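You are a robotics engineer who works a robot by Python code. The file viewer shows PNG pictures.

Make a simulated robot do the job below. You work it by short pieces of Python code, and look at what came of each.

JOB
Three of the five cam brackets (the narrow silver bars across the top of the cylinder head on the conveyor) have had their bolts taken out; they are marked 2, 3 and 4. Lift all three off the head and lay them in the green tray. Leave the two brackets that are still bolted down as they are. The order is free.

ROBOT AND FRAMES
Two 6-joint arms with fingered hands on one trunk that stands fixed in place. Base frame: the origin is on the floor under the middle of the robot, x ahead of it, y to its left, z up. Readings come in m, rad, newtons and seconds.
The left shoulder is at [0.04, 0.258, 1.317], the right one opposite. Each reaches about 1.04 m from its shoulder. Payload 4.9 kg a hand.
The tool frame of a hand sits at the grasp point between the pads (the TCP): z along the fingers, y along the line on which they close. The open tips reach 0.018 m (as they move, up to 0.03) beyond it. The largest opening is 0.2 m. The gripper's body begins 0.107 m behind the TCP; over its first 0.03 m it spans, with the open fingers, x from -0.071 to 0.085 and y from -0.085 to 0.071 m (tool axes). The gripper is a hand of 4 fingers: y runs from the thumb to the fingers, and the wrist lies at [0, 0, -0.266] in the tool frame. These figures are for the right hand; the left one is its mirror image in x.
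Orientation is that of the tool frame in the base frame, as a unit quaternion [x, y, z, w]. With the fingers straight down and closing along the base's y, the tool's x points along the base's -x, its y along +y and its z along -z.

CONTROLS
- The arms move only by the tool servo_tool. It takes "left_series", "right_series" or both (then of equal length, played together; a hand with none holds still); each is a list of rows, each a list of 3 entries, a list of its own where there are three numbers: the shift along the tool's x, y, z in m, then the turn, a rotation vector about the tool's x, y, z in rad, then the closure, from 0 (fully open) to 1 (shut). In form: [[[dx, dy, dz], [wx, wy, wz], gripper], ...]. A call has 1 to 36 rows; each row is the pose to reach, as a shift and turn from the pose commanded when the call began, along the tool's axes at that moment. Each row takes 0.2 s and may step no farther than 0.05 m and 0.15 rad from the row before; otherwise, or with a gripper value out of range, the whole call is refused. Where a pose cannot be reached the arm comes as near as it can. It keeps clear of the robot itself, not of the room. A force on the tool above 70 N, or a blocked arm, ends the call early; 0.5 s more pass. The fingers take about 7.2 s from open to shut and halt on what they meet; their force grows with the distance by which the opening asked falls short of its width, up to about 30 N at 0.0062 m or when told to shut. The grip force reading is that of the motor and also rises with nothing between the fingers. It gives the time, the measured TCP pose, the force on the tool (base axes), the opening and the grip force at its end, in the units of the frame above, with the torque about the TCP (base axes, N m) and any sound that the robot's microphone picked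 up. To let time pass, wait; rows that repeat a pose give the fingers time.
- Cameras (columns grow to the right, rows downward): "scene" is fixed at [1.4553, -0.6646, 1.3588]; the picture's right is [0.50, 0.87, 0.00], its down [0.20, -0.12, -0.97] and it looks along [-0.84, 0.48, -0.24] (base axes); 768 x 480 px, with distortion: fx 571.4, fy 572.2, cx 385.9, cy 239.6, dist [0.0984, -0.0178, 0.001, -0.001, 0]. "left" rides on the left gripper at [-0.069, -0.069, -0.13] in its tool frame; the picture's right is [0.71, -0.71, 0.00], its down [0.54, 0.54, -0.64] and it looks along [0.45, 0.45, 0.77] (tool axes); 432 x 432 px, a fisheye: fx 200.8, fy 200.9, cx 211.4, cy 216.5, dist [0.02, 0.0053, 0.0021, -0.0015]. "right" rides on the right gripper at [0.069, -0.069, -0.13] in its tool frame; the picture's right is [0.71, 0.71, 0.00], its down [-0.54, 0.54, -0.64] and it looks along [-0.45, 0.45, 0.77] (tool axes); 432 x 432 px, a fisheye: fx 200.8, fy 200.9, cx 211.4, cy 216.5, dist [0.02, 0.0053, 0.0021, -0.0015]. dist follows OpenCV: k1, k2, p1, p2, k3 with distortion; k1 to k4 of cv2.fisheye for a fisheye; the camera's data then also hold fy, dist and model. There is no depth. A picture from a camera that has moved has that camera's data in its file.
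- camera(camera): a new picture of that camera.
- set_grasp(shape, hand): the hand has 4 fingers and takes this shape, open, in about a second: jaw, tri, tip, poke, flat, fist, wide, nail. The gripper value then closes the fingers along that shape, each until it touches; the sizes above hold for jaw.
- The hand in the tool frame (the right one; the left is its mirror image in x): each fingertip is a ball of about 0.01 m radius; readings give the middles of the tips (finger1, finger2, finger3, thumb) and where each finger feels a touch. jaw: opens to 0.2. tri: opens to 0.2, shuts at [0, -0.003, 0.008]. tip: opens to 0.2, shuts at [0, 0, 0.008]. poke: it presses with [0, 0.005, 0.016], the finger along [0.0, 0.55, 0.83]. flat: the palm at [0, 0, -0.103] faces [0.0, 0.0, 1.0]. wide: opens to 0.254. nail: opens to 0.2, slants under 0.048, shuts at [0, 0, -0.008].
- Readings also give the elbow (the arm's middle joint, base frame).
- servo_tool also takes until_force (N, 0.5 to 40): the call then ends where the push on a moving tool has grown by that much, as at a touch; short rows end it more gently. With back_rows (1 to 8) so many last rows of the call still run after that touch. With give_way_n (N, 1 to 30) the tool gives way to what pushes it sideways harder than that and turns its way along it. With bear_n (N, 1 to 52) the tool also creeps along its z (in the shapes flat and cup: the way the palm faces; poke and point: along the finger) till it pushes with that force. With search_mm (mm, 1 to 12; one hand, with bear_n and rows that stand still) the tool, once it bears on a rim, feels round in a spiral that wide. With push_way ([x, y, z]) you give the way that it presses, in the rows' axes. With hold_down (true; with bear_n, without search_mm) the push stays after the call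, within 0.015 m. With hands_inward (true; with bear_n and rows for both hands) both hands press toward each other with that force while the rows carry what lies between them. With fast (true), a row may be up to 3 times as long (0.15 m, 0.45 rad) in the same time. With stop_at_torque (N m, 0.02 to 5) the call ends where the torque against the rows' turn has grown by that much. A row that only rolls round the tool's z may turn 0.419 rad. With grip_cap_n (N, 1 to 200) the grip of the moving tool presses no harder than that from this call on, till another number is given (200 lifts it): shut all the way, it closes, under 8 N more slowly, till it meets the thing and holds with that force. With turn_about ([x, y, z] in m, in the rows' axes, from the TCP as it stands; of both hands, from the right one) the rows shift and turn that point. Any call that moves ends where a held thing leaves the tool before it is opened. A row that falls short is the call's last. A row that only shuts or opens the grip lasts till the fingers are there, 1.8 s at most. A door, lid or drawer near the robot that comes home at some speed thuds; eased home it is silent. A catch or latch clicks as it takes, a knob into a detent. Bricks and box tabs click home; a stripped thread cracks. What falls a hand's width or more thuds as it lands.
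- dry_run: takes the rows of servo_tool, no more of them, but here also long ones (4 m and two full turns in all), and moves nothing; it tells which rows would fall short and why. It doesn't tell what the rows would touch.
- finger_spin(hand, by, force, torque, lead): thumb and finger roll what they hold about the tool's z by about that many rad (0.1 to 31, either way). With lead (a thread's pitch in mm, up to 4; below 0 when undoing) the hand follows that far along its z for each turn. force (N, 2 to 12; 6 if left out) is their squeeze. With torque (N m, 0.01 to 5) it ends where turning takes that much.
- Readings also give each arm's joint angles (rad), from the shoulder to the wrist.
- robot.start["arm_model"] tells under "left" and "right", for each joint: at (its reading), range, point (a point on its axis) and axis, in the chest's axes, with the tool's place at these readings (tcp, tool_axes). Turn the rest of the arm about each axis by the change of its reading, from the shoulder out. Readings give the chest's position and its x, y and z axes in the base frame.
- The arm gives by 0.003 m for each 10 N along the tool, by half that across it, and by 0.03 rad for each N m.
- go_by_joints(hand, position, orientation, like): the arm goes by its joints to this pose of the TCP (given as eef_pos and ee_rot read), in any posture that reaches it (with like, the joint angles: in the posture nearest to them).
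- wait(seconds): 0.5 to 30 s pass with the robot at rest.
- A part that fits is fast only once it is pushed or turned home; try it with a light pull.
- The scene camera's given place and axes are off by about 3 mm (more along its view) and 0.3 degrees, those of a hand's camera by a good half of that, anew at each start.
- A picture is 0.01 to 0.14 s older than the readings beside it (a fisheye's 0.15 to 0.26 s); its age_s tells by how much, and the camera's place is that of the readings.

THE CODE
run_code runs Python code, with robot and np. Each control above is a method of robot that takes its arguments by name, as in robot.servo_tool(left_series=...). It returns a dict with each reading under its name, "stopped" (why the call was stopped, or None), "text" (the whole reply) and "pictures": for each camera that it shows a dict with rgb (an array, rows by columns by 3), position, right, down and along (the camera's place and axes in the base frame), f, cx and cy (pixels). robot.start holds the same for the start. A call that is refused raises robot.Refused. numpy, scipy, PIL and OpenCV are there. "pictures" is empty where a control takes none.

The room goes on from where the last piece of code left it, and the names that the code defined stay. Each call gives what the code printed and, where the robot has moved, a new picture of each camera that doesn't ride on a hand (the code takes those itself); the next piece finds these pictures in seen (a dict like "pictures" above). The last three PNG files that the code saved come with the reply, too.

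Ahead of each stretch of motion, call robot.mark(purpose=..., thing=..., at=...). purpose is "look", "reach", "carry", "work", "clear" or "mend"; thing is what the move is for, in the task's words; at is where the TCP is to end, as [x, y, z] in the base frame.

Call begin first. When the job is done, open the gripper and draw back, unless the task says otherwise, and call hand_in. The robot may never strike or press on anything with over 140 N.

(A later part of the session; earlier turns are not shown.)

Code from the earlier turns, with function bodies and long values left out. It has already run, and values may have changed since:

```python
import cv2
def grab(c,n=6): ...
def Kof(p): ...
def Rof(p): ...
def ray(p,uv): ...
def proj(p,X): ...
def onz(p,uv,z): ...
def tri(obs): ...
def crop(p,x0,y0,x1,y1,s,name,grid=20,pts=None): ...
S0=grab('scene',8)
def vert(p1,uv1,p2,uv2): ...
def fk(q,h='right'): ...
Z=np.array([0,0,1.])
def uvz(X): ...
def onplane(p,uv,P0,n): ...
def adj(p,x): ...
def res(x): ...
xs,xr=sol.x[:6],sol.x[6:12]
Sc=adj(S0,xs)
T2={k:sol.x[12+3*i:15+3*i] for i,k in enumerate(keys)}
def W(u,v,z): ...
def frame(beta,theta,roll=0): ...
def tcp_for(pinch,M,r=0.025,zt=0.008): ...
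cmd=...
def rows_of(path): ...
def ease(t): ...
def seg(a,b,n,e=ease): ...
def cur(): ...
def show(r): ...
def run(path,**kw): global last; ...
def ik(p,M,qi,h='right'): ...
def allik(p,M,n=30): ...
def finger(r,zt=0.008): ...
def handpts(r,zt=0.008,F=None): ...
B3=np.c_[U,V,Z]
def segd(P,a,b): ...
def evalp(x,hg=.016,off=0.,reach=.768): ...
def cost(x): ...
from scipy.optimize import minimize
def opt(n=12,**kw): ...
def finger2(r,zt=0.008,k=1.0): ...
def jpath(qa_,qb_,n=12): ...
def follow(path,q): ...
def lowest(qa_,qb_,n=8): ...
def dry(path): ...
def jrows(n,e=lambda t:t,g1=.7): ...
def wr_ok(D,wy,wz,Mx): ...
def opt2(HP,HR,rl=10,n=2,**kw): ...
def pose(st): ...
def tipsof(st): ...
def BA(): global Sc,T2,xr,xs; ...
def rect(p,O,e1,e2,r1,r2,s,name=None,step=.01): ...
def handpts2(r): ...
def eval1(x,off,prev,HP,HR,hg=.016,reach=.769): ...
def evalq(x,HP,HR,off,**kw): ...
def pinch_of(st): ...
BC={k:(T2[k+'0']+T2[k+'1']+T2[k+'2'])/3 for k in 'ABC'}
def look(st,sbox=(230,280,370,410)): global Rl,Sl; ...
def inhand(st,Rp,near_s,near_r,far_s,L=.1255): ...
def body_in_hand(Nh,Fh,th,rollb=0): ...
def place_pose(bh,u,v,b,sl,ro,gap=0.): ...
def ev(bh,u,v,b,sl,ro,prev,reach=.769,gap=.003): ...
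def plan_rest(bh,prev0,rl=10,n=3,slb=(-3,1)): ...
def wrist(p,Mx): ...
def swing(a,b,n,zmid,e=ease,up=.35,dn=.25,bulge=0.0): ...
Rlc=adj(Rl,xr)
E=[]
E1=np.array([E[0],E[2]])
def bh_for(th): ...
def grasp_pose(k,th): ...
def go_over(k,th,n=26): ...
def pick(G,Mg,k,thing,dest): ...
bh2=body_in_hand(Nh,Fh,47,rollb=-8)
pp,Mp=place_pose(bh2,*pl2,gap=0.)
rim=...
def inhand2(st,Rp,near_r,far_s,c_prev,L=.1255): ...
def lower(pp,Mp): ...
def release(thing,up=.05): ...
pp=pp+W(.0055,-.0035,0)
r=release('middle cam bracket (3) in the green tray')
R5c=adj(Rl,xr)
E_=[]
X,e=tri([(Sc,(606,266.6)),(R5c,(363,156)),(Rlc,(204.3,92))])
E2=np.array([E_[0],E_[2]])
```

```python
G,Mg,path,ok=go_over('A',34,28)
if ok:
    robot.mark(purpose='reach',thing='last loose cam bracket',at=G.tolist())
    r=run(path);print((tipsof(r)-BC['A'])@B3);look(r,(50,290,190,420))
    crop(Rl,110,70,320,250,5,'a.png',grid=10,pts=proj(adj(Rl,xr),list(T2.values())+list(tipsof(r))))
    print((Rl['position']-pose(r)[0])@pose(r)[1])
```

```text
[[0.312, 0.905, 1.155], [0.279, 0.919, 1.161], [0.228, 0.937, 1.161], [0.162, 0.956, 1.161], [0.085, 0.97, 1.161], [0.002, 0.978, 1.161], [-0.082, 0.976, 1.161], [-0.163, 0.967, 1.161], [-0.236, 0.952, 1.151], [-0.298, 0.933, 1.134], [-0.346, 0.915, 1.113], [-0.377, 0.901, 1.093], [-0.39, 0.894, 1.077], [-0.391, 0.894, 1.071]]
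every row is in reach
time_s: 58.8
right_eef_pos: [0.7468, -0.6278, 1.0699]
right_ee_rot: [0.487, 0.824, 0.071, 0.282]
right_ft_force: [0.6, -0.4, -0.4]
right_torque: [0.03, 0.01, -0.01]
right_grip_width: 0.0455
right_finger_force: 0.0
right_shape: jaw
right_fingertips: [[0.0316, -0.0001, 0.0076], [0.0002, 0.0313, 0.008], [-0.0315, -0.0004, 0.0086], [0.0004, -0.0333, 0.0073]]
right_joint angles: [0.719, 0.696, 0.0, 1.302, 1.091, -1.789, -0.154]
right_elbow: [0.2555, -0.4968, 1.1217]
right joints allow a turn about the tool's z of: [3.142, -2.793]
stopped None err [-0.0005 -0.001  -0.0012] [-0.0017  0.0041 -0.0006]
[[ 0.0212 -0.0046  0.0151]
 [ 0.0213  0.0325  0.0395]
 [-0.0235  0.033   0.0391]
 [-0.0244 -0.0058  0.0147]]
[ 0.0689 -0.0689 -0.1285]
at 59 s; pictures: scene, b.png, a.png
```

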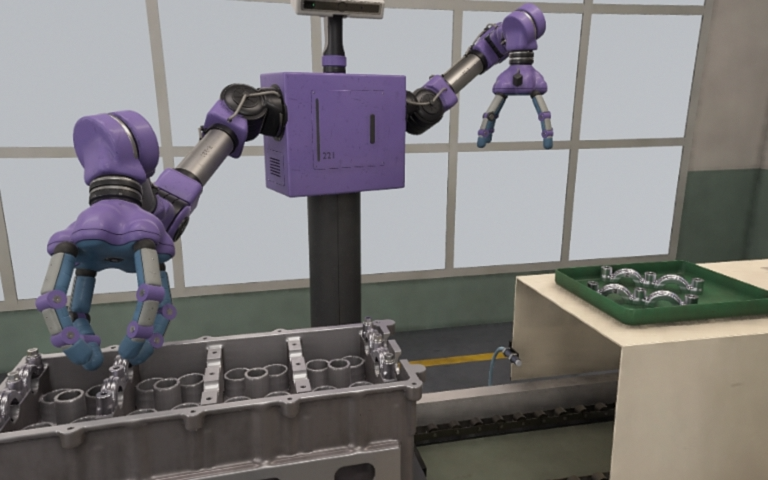

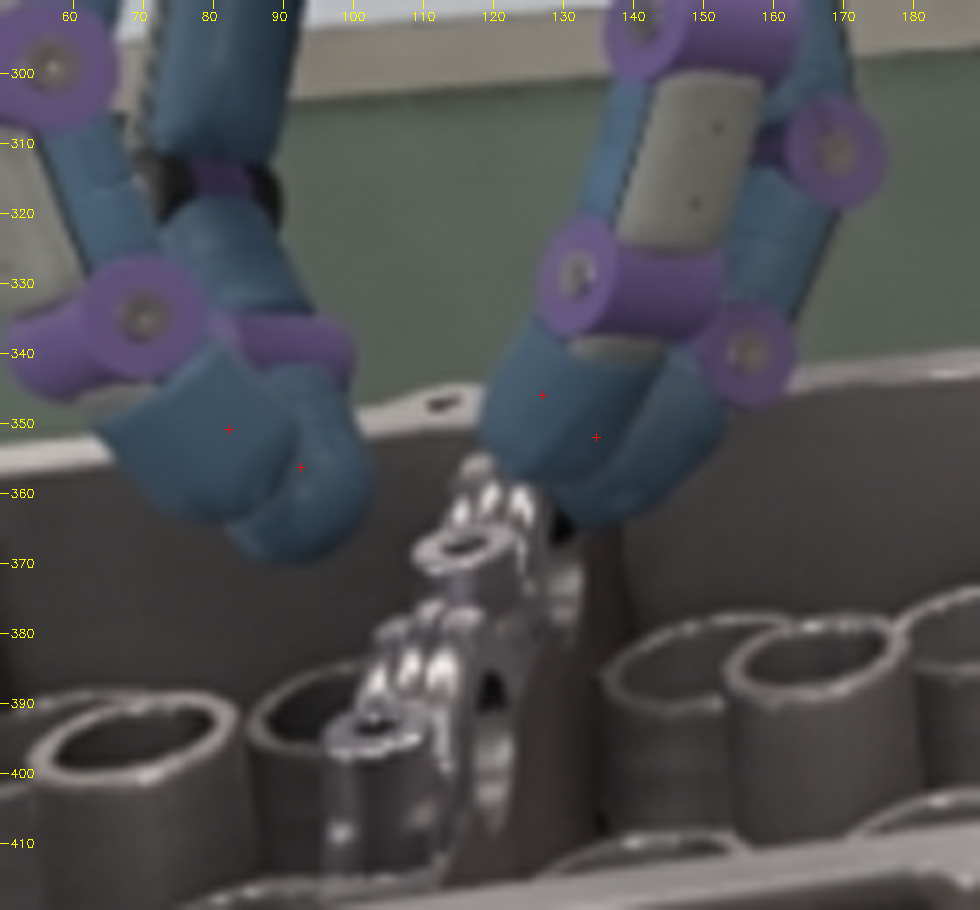

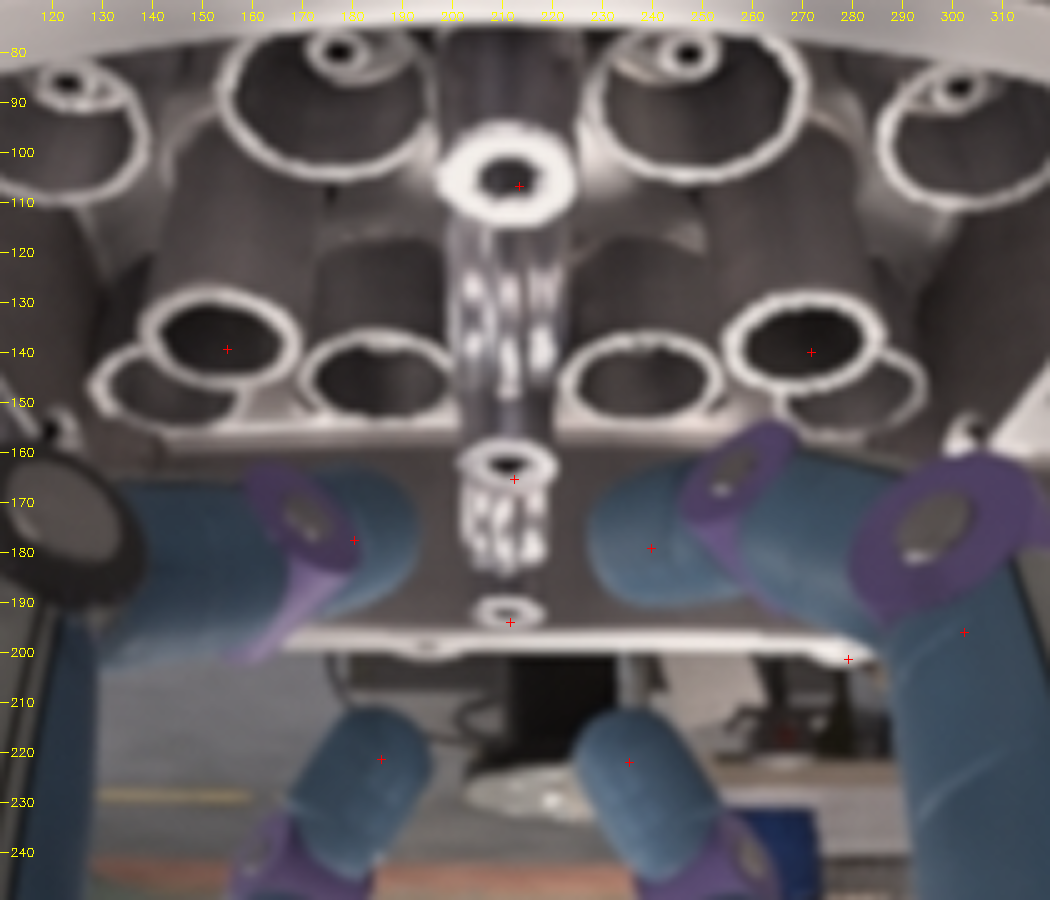

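```python
G=G+W(.0006,-.001,0)
r=pick(G,Mg,'A','last loose cam bracket to the green tray',place_pose(bh_for(34),.311,.839,46,0,0)[0])
look(r,(50,255,190,405))
```

```text
time_s: 60.5
right_eef_pos: [0.7459, -0.6251, 1.045]
right_ee_rot: [0.487, 0.824, 0.071, 0.282]
right_ft_force: [0.0, 0.2, -0.8]
right_torque: [-0.01, 0.01, -0.01]
right_grip_width: 0.0442
right_finger_force: 0.0
right_shape: jaw
right_fingertips: [[0.0317, 0.0005, 0.0081], [0.0002, 0.0313, 0.008], [-0.0315, -0.0004, 0.0086], [-0.0001, -0.0317, 0.0079]]
right_joint angles: [0.677, 0.693, 0.0, 1.3, 1.066, -1.731, -0.173]
right_elbow: [0.2447, -0.4952, 1.1127]
right joints allow a turn about the tool's z of: [3.142, -2.793]
stopped None err [-0.0006  0.0009 -0.0001] [-0.0017  0.0041 -0.0006]
[[ 0.024  -0.0057 -0.01  ]
 [ 0.0237  0.0309  0.0146]
 [-0.0211  0.0313  0.0142]
 [-0.0212 -0.0059 -0.0099]]
time_s: 62.0
right_eef_pos: [0.7463, -0.6248, 1.0449]
right_ee_rot: [0.486, 0.823, 0.072, 0.284]
right_ft_force: [-1.1, 0.7, 0.6]
right_mean force: [0.17, 0.02, -0.12]
right_torque: [-0.07, -0.11, -0.04]
right_grip_width: 0.0271
right_finger_force: 19.7
right_shape: jaw
right_fingertips: [[0.0179, 0.0056, 0.0049], [0.0032, 0.0172, 0.004], [-0.0147, -0.0049, 0.0041], [0.0005, -0.0184, 0.0059]]
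right_touch: [[0.0136, -0.0002, 0.0052], [-0.0005, 0.0134, 0.0136], [-0.0106, -0.0002, 0.0132], [0.0038, -0.0133, 0.0059]]
right_joint angles: [0.675, 0.693, 0.0, 1.302, 1.065, -1.726, -0.175]
right_elbow: [0.2447, -0.4952, 1.1127]
right joints allow a turn about the tool's z of: [3.142, -2.793]
stopped None err [-0.0002  0.0012 -0.0002] [-0.0024 -0.0008  0.0003]
[[ 0.0183  0.004   0.    ]
 [ 0.0162  0.0189  0.0112]
 [-0.0121  0.0166  0.0095]
 [-0.011   0.0008 -0.0034]]
time_s: 63.6
right_eef_pos: [0.7469, -0.6253, 1.0898]
right_ee_rot: [0.487, 0.824, 0.073, 0.282]
right_ft_force: [0.3, -0.3, -0.5]
right_torque: [-0.03, -0.03, -0.03]
right_grip_width: 0.0276
right_finger_force: 20.3
right_shape: jaw
right_fingertips: [[0.0171, 0.0041, 0.0059], [0.0032, 0.0172, 0.004], [-0.0153, -0.0041, 0.0037], [0.0005, -0.0184, 0.0059]]
right_touch: [[0.0138, -0.001, 0.0038], [-0.0024, 0.0127, 0.0139], [-0.0109, 0.0005, 0.0138], [0.0041, -0.0141, 0.0058]]
right_joint angles: [0.749, 0.698, 0.0, 1.311, 1.11, -1.838, -0.131]
right_elbow: [0.26, -0.4984, 1.1285]
right joints allow a turn about the tool's z of: [3.142, -2.793]
stopped None err [ 0.0004  0.0007 -0.0003] [0.0016 0.0022 0.0005]
at 64 s; pictures: scene, a.png, b.png
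```

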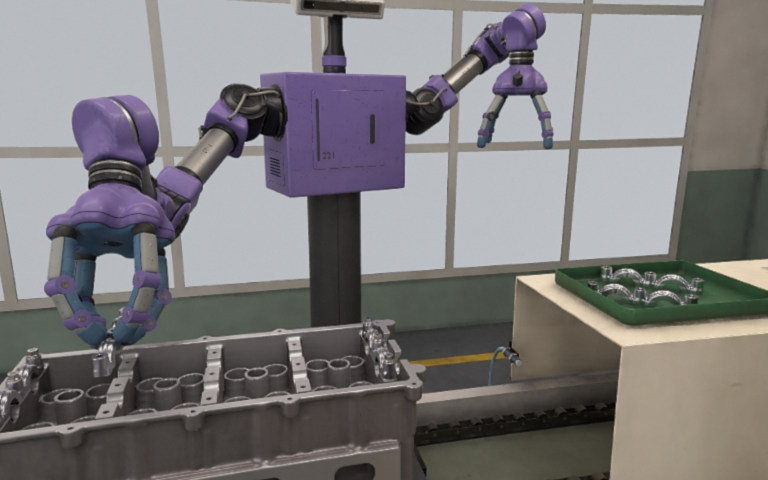

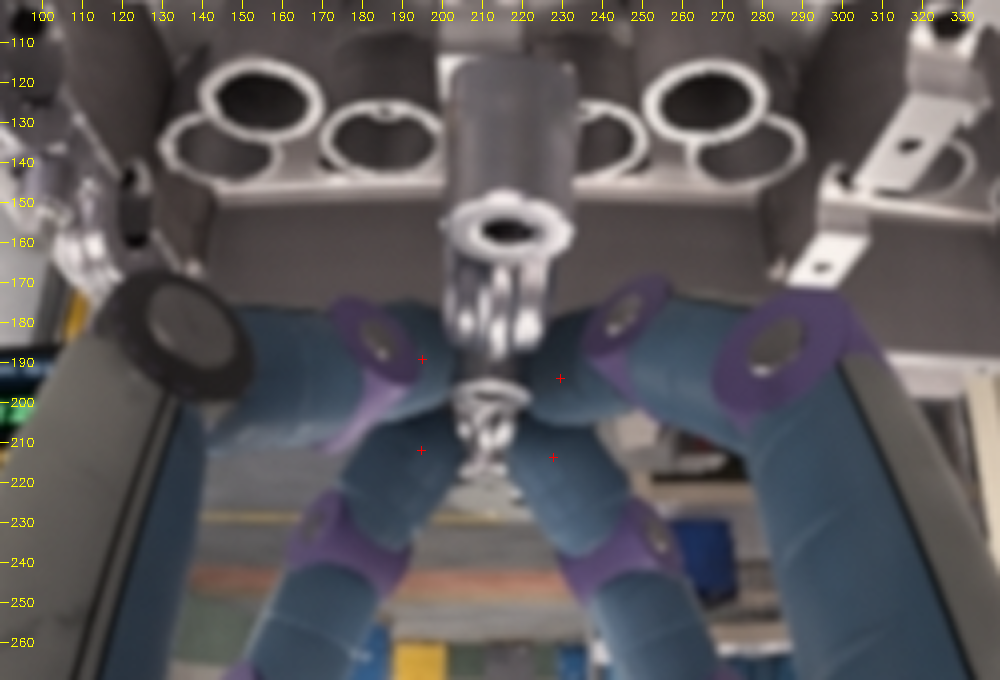

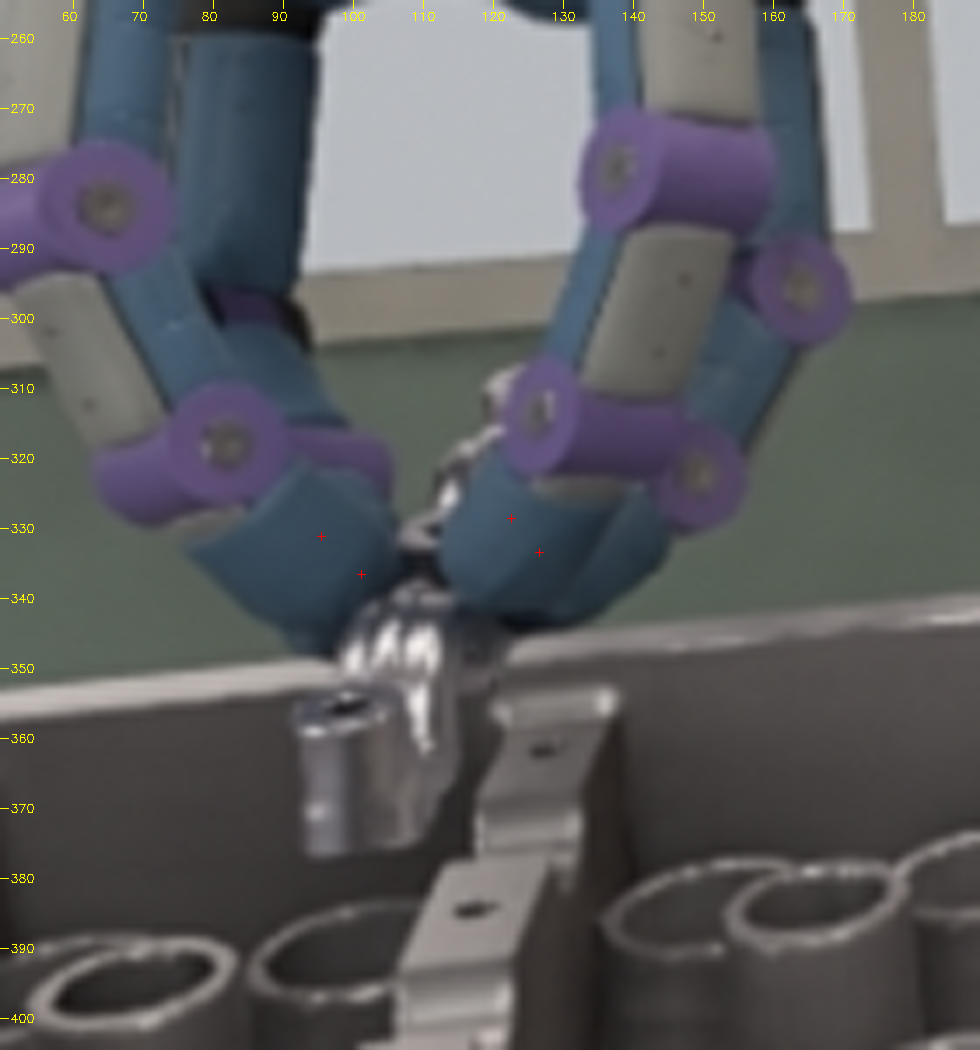

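```python
Nh,Fh=inhand(r,Rl,(125,308.3),(216.7,156.8),(99,355.7))
print('centre',uvz(tri([(Sc,(112.5,330)),(adj(Rl,xr),(212.3,198))])[0]))
bh3=body_in_hand(Nh,Fh,34,rollb=-3)
o=plan_rest(bh3,[E1,E2],rl=4,n=8,slb=(-3,1))
```

```text
res [array([0.2, 0. ]), array([-0.4,  0.1])] near [-0.3872  0.8218  1.0877] far [-0.3906  0.9471  1.0804] heading -1.5563811093398259 slope -3.327235542758386
tips rel. centre top [[ 0.0146  0.0041 -0.0043]
 [ 0.014   0.0189  0.0079]
 [-0.0141  0.0172  0.0071]
 [-0.0131  0.0007 -0.0066]]
centre [-0.3888  0.886   1.0845]
4 -0.0014 [0.311, 0.837, 48.882, -2.534, 0.475]
4 -0.0014 [0.311, 0.837, 48.882, -2.534, 0.475]
4 -0.0014 [0.311, 0.837, 48.882, -2.534, 0.475]
4 -0.0014 [0.311, 0.837, 48.882, -2.534, 0.475]
at 64 s; pictures: none, as the robot has not moved
```

```python
hp,hr=handpts2(.0255)
for pl in [(.3155,.845,47,-2,0),(.316,.844,47.5,-2,0),(.316,.8445,47,-2,2),(.3145,.8455,45.5,-2,2),(.316,.844,47.5,-2,-2)]:print(pl,[np.round(a,4).tolist() for a in ev(bh3,*pl,[E1,E2])])
pl3=(.316,.8445,47.3,-2,1)
pp,Mp=place_pose(bh3,*pl3,gap=0.)
path=swing(cur(),(pp+Z*.04,Mp,.885),25,pp[2]+.055)
print([np.round(uvz(p),3).tolist() for p,_,_ in path[::2]])
t=dry(path+[(pp,Mp,.885),(pp-Z*.003,Mp,.885)]);print(t)
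if t.startswith('every'):
    robot.mark(purpose='carry',thing='last loose cam bracket to the green tray',at=pp.tolist())
    r=run(path);look(r,(530,190,740,340))
    crop(Rl,0,0,432,260,3,'a.png',grid=20,pts=proj(adj(Rl,xr),np.r_[rim,[W(*e,1.09) for e in E+E_]]))
```

```text
(0.3155, 0.845, 47, -2, 0) [[0.0044, 0.1149, 0.0055, 0.0655, 0.0081, 0.0024, 0.0067, -0.0004, 0.0294, -0.003, 0.0194], [-0.0062, 0.0002], [[0.2694, 0.802], [0.3616, 0.888]]]
(0.316, 0.844, 47.5, -2, 0) [[0.0046, 0.1141, 0.0049, 0.0669, 0.0081, 0.0019, 0.007, -0.0012, 0.0285, -0.0023, 0.021], [-0.0059, 0.0002], [[0.2696, 0.8014], [0.3624, 0.8866]]]
(0.316, 0.8445, 47, -2, 2) [[0.0054, 0.1139, 0.0045, 0.0666, 0.009, 0.0035, 0.006, -0.0003, 0.028, -0.003, 0.0208], [-0.0076, 0.0077], [[0.2704, 0.801], [0.3626, 0.8869]]]
(0.3145, 0.8455, 45.5, -2, 2) [[0.0051, 0.1166, 0.0043, 0.0644, 0.009, 0.004, 0.0051, 0.0007, 0.0293, -0.0038, 0.0174], [-0.0068, 0.0053], [[0.2701, 0.8008], [0.3599, 0.8891]]]
(0.316, 0.844, 47.5, -2, -2) [[0.0041, 0.1145, 0.0055, 0.0664, 0.0078, 0.001, 0.0084, -0.0015, 0.0292, -0.0015, 0.0203], [-0.0043, -0.008], [[0.2691, 0.802], [0.362, 0.8871]]]
[[-0.387, 0.894, 1.092], [-0.365, 0.903, 1.107], [-0.322, 0.916, 1.128], [-0.263, 0.931, 1.146], [-0.191, 0.943, 1.152], [-0.108, 0.95, 1.152], [-0.021, 0.948, 1.152], [0.066, 0.937, 1.152], [0.148, 0.919, 1.152], [0.218, 0.896, 1.152], [0.273, 0.873, 1.148], [0.309, 0.857, 1.141], [0.322, 0.85, 1.137]]
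right hand would fall short: row 24, 25 (row 24: the arm is stretched; short by 0.008 m and 0.017 rad; no clear posture reaches the last pose from here)
at 64 s; pictures: scene
```

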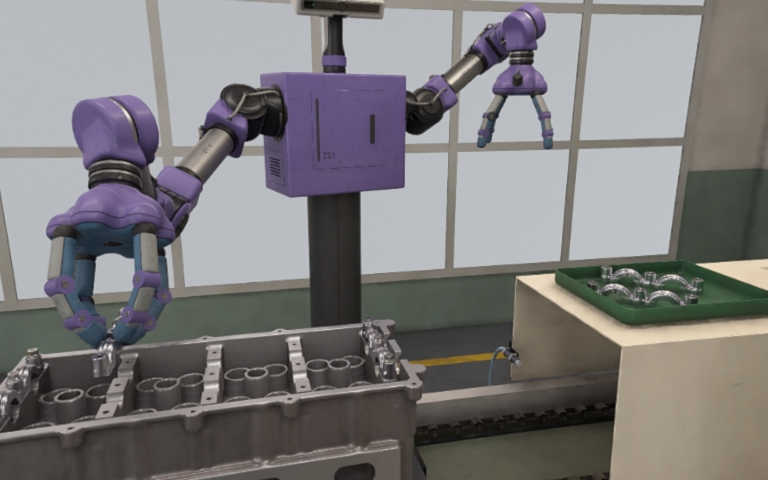

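```python
pl3=(.3158,.844,47.3,.2,.5);print([np.round(a,4).tolist() for a in ev(bh3,*pl3,[E1,E2])])
pp,Mp=place_pose(bh3,*pl3,gap=0.)
path=swing(cur(),(pp+Z*.035,Mp,.885),25,pp[2]+.055)
t=dry(path+[(pp,Mp,.885),(pp-Z*.003,Mp,.885),(pp+Z*.05,Mp,.885)]);print(t)
if t.startswith('every'):
    robot.mark(purpose='carry',thing='last loose cam bracket to the green tray',at=pp.tolist())
    r=run(path);look(r,(530,190,740,340))
    crop(Rl,0,0,432,260,3,'a.png',grid=20,pts=proj(adj(Rl,xr),np.r_[rim,[W(*e,1.09) for e in E+E_]]))
```

```text
[[0.0046, 0.1143, 0.0046, 0.0669, 0.0061, -0.0007, 0.0038, -0.0022, 0.0284, -0.0046, 0.0208], [0.0022, -0.0029], [[0.2696, 0.8011], [0.3622, 0.8866]]]
every row is in reach
time_s: 69.1
right_eef_pos: [0.9063, 0.0696, 1.1289]
right_ee_rot: [0.096, 0.942, 0.183, 0.264]
right_ft_force: [-0.6, -0.3, -1.2]
right_torque: [-0.04, 0.01, 0.0]
right_grip_width: 0.0276
right_finger_force: 20.0
right_shape: jaw
right_fingertips: [[0.0171, 0.0041, 0.0059], [0.0032, 0.0172, 0.004], [-0.0147, -0.0052, 0.0043], [0.0005, -0.0184, 0.0059]]
right_touch: [[0.0144, -0.0009, 0.0059], [-0.0017, 0.0137, 0.0139], [-0.0122, 0.0006, 0.0135], [0.0037, -0.0141, 0.0056]]
right_joint angles: [1.363, -0.34, 0.0, 0.442, 0.449, -1.388, -0.67]
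right_elbow: [0.3916, -0.1359, 1.2746]
right joints allow a turn about the tool's z of: [3.665, -2.269]
stopped None err [ 0.0006  0.0004 -0.0017] [-0.0006 -0.0023 -0.0043]
at 69 s; pictures: scene, b.png, a.png
```

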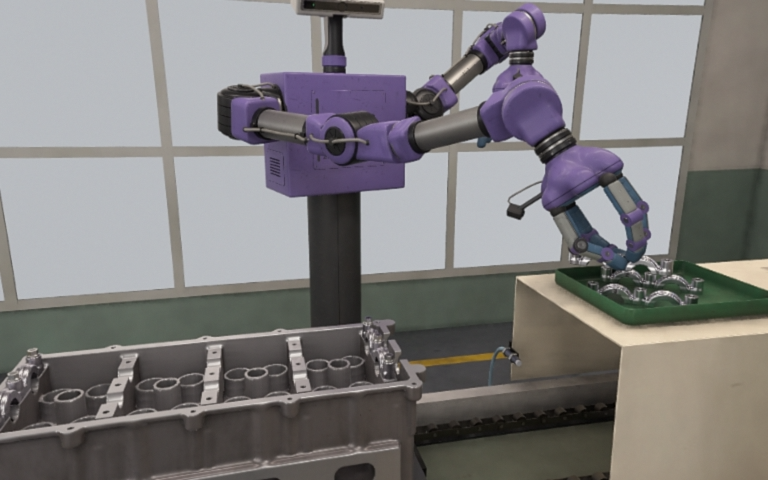

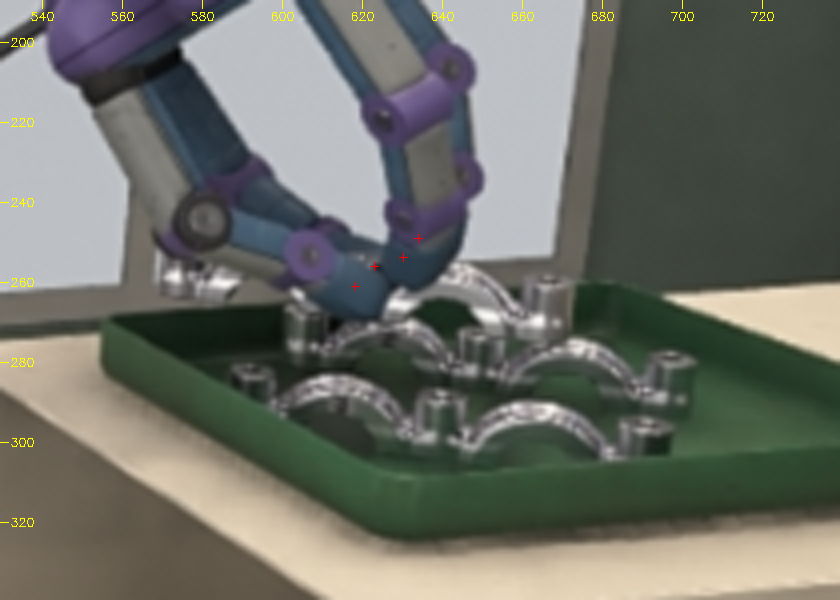

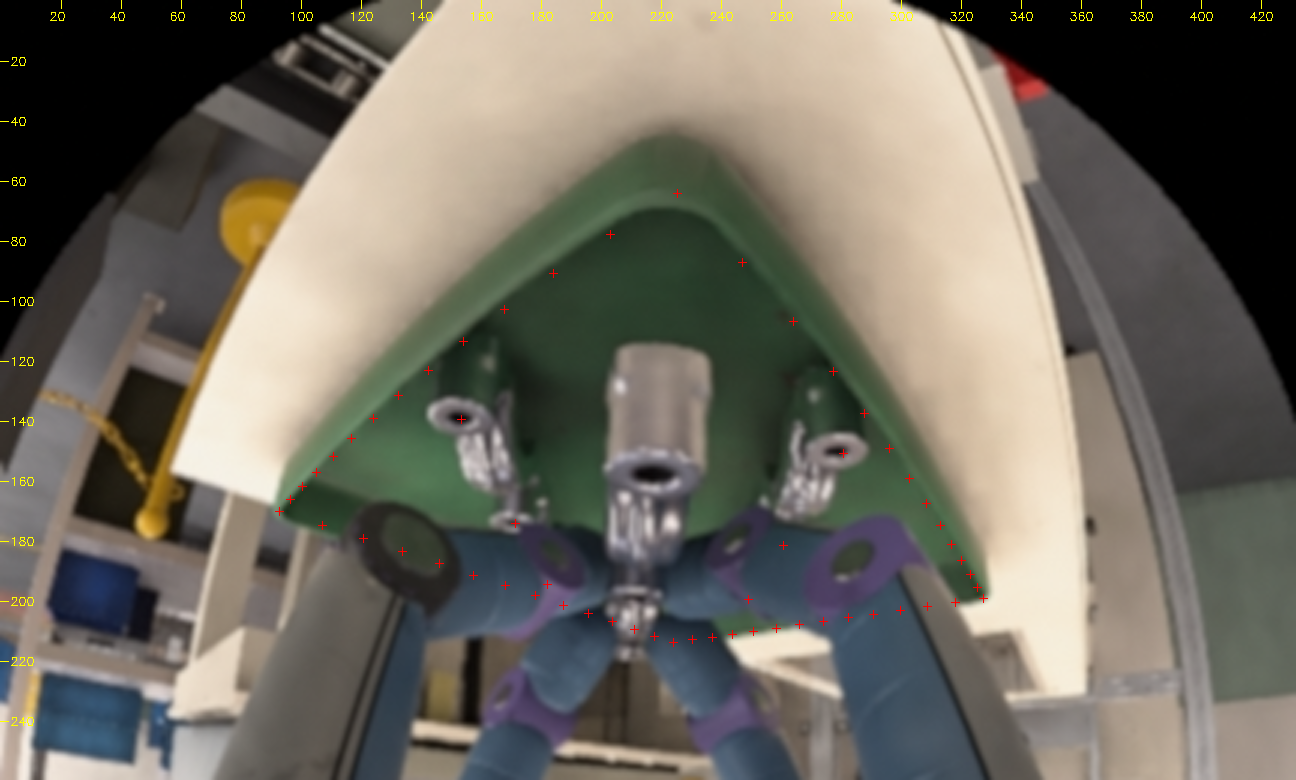

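```python
top=cmd['p'].copy();pp=pp+W(.0007,-.0005,0)
r=lower(pp,Mp);look(r,(530,210,740,340))
p_,M_=pose(r);print(uvz(p_+M_@Nh),uvz(p_+M_@Fh))
```

```text
every row is in reach
time_s: 71.5
right_eef_pos: [0.9057, 0.0692, 1.099]
right_ee_rot: [0.095, 0.942, 0.184, 0.264]
right_ft_force: [-0.3, -0.3, -0.6]
right_torque: [0.03, -0.03, 0.0]
right_grip_width: 0.0276
right_finger_force: 19.8
right_shape: jaw
right_fingertips: [[0.0171, 0.0041, 0.0059], [0.0032, 0.0172, 0.004], [-0.0147, -0.0052, 0.0043], [0.0005, -0.0184, 0.0059]]
right_touch: [[0.0144, -0.0005, 0.0057], [-0.0016, 0.0134, 0.0132], [-0.0119, 0.0, 0.0147], [0.0041, -0.0144, 0.0062]]
right_joint angles: [1.314, -0.34, 0.0, 0.452, 0.422, -1.346, -0.695]
right_elbow: [0.3885, -0.1329, 1.2619]
right joints allow a turn about the tool's z of: [3.665, -2.269]
stopped in row 10 (right hand): the force on the tool changed by as much as was asked; the commanded pose now lies on the row's line, as far along as the tool got
stopped stopped in row 10 (right hand): the force on the tool changed by as much as was asked; the commanded pose now lies on the row's line, as far along as the tool got err [ 0.0003 -0.0008  0.0034] [ 0.0008 -0.0029 -0.0019]
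[0.2698 0.8013 1.0923] [0.3618 0.8866 1.0931]
at 72 s; pictures: scene, a.png, b.png
```

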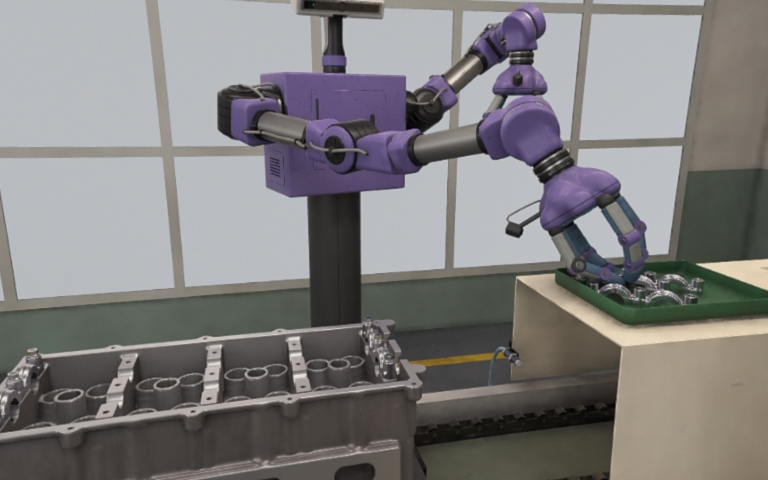

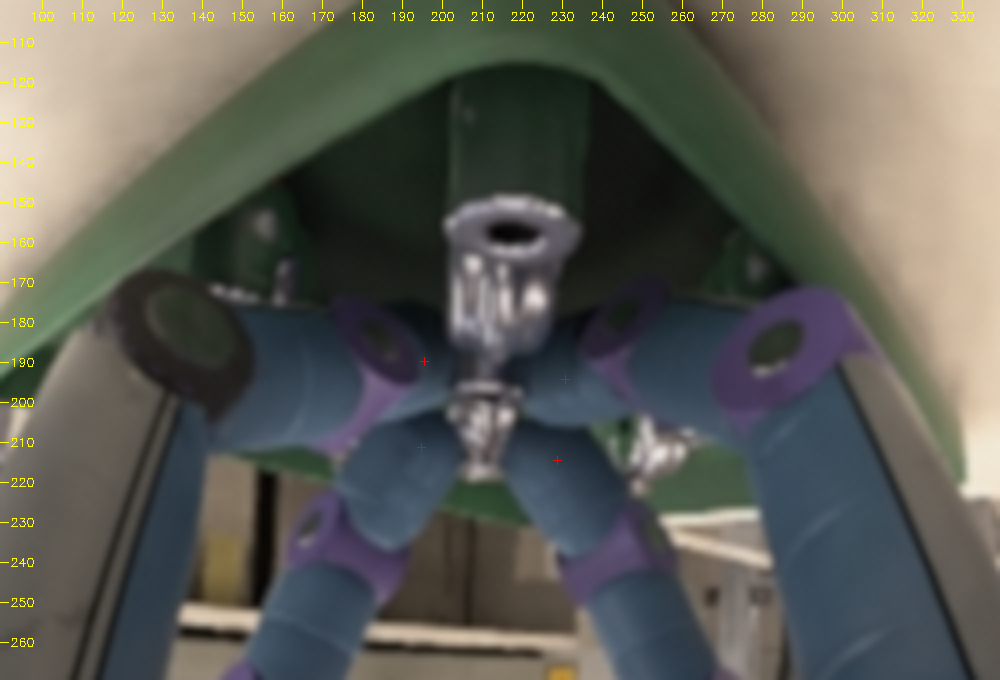

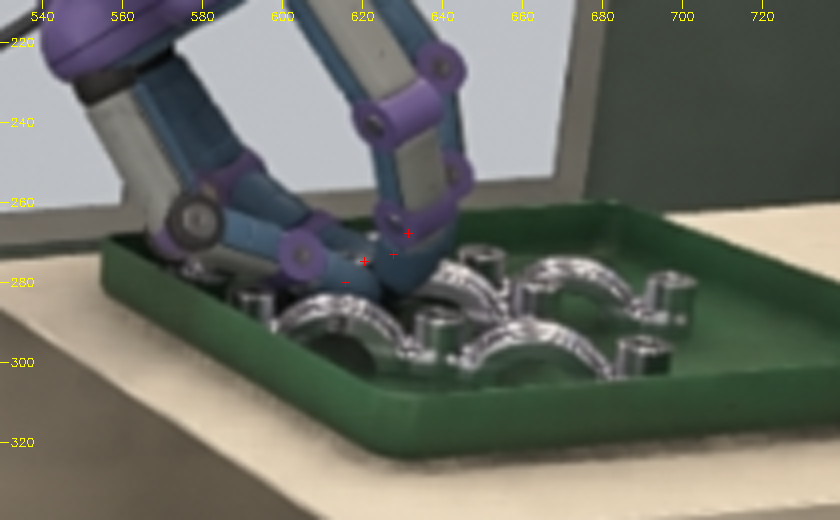

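```python
cmd['M']=Mp;cmd['p']=pp+Z*.004
p=cmd['p'].copy()
robot.mark(purpose='clear',thing='last cam bracket in the green tray',at=(p+Z*.05).tolist())
path=[(p,Mp,.86),(p,Mp,.845),(p+Z*.001,Mp,.835),(p+Z*.002,Mp,.835),(p+Z*.004,Mp,.83)]
path+=seg(path[-1],(p+Z*.05,Mp,.80),6)
r=run(path);look(r,(530,190,740,340));crop(Rl,0,0,432,260,3,'a.png',grid=20)
```

```text
time_s: 74.2
right_eef_pos: [0.9052, 0.0694, 1.1473]
right_ee_rot: [0.095, 0.942, 0.184, 0.264]
right_ft_force: [0.9, 0.6, -1.1]
right_torque: [0.01, 0.01, -0.01]
right_grip_width: 0.0389
right_finger_force: 0.0
right_shape: jaw
right_fingertips: [[0.029, 0.0001, 0.0076], [0.0002, 0.0298, 0.0075], [-0.0298, -0.0005, 0.0079], [0.0005, -0.0303, 0.0085]]
right_joint angles: [1.4, -0.339, 0.0, 0.422, 0.464, -1.405, -0.656]
right_elbow: [0.3923, -0.1337, 1.2896]
right joints allow a turn about the tool's z of: [3.665, -2.269]
stopped None err [-0.0002 -0.0006 -0.0023] [ 0.0008 -0.0029 -0.0019]
at 74 s; pictures: scene, b.png, a.png
```

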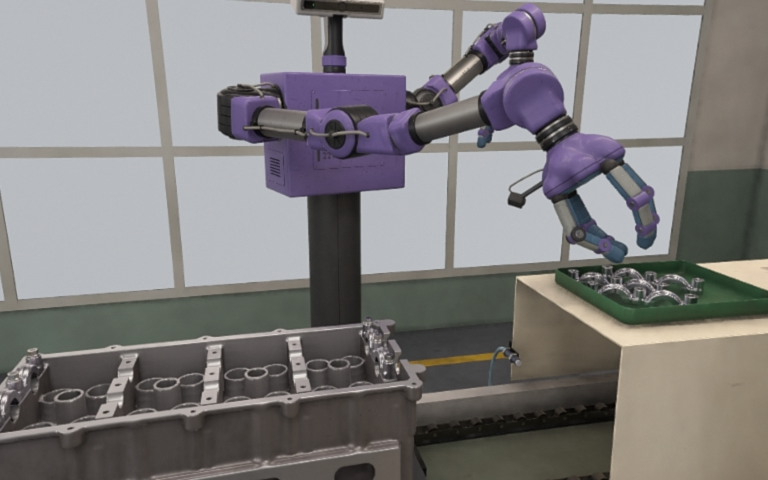

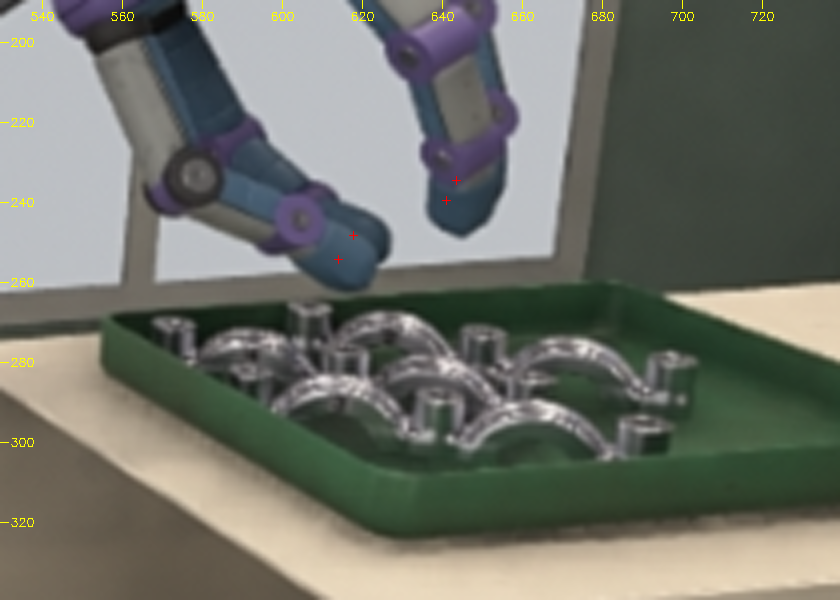

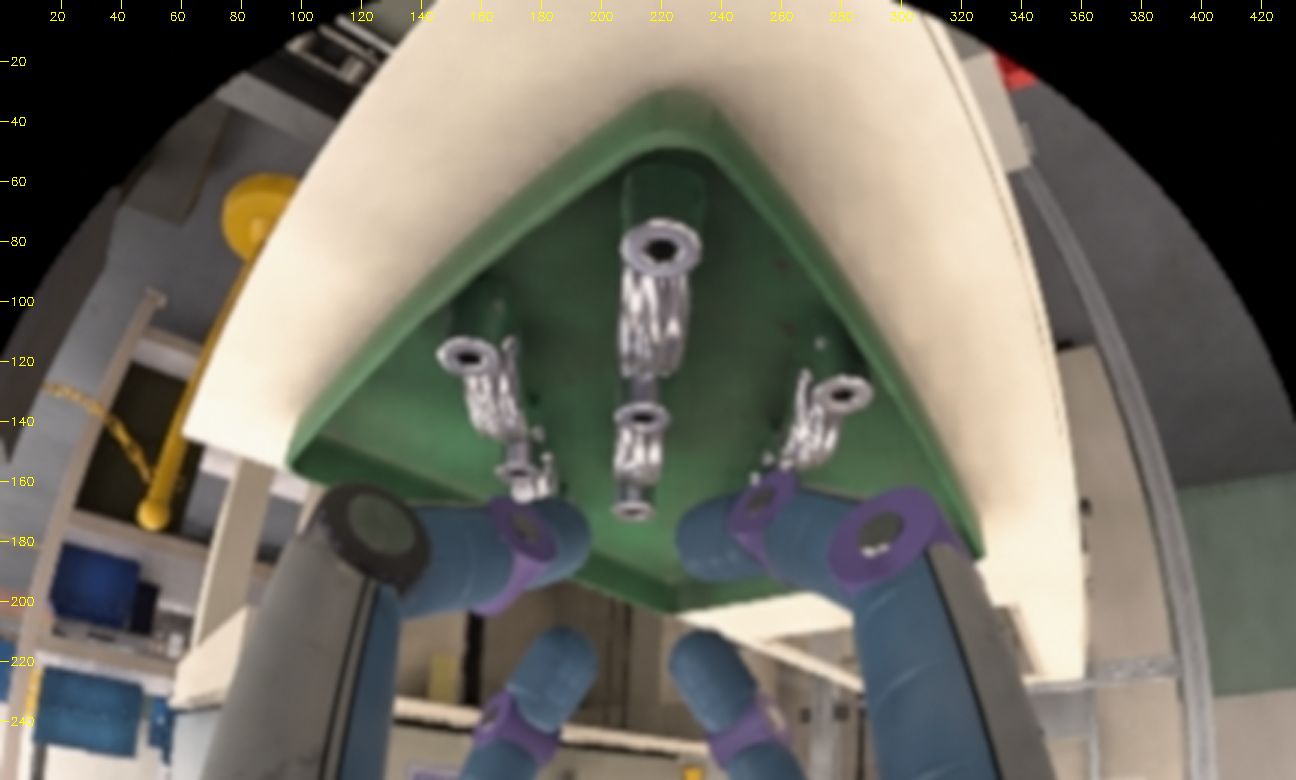

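```python
Me=frame(35,37);pe=W(.13,.79,1.27)
path=swing(cur(),(pe,Me,0.),28,1.27,up=.6,dn=.1)
path=[(a,b,.8*(1-(i+1)/28)) for i,(a,b,_) in enumerate(path)]
t=dry(path);print(t)
if t.startswith('every'):
    robot.mark(purpose='clear',thing='green tray with the three cam brackets',at=pe.tolist())
    r=run(path)
    Sf=grab('scene',6);crop(Sf,530,230,768,350,5,'a.png');crop(Sf,0,290,440,480,3,'b.png',grid=40)
    for nm,(x0,y0,x1,y1) in {'tray':(600,305,760,330),'head':(40,395,430,475)}.items():
        g=lambda p:cv2.cvtColor(p['rgb'][y0:y1,x0:x1],cv2.COLOR_RGB2GRAY).astype(np.float32)
        print(nm,cv2.phaseCorrelate(g(S0),g(Sf))[0])
```

```text
every row is in reach
time_s: 80.1
right_eef_pos: [0.7937, -0.0983, 1.2702]
right_ee_rot: [0.216, 0.923, 0.168, 0.271]
right_ft_force: [0.2, -0.1, 0.0]
right_torque: [-0.01, 0.02, 0.01]
right_grip_width: 0.1984
right_finger_force: 0.1
right_shape: jaw
right_fingertips: [[0.1099, -0.0004, 0.0085], [0.0003, 0.1104, 0.0079], [-0.11, -0.0005, 0.0081], [-0.0002, -0.1101, 0.008]]
right_joint angles: [1.103, -0.23, 0.0, 1.393, 0.878, -2.368, -0.058]
right_elbow: [0.3776, -0.1743, 1.1829]
right joints allow a turn about the tool's z of: [2.967, -2.967]
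stopped None err [-0.0009 -0.0002  0.0002] [ 0.0007 -0.0031  0.0005]
tray (0.10457355171574534, 0.21793751562757713)
head (-0.010575329403820888, 0.019806699964100005)
at 80 s; pictures: scene, a.png, b.png
```

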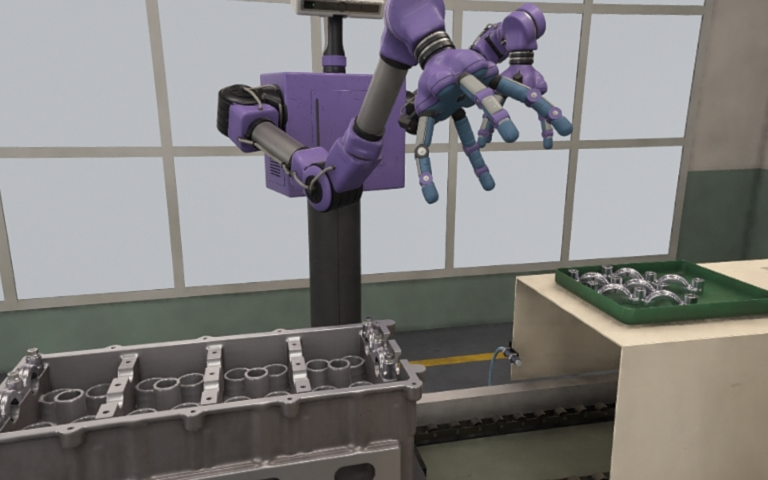

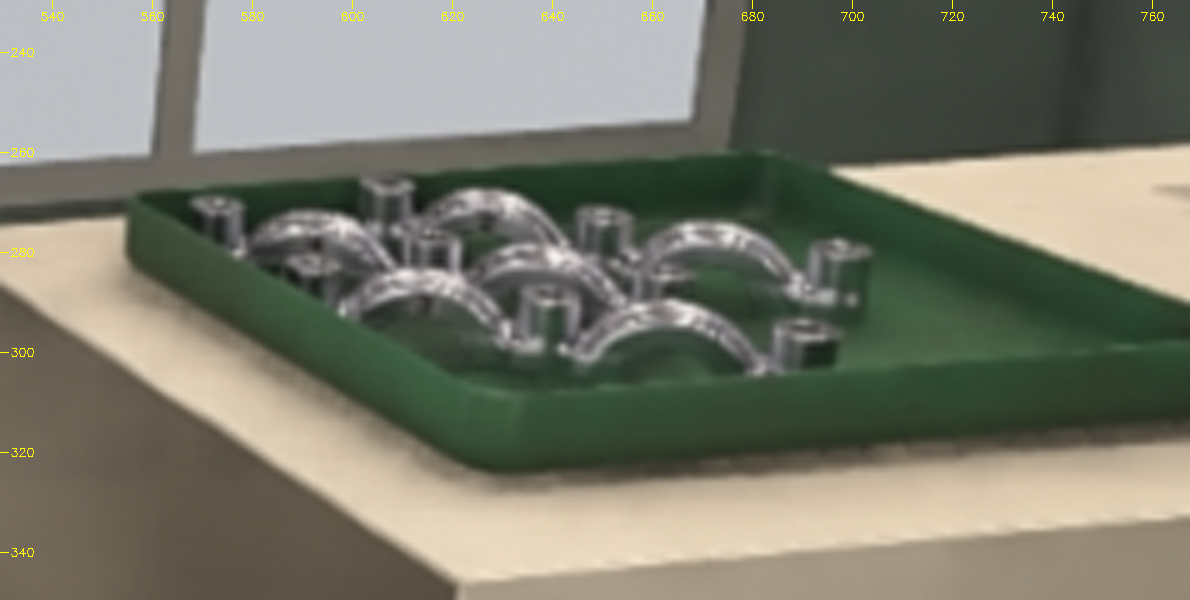

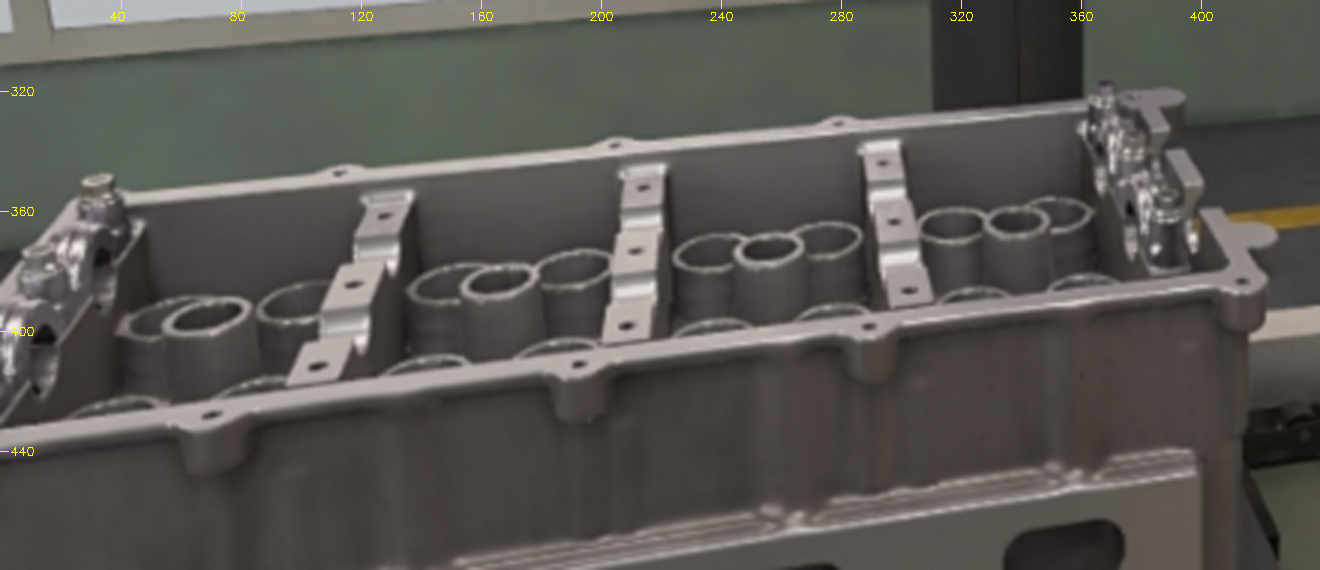

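Request:
hand_in()

```text
Handed in.
```

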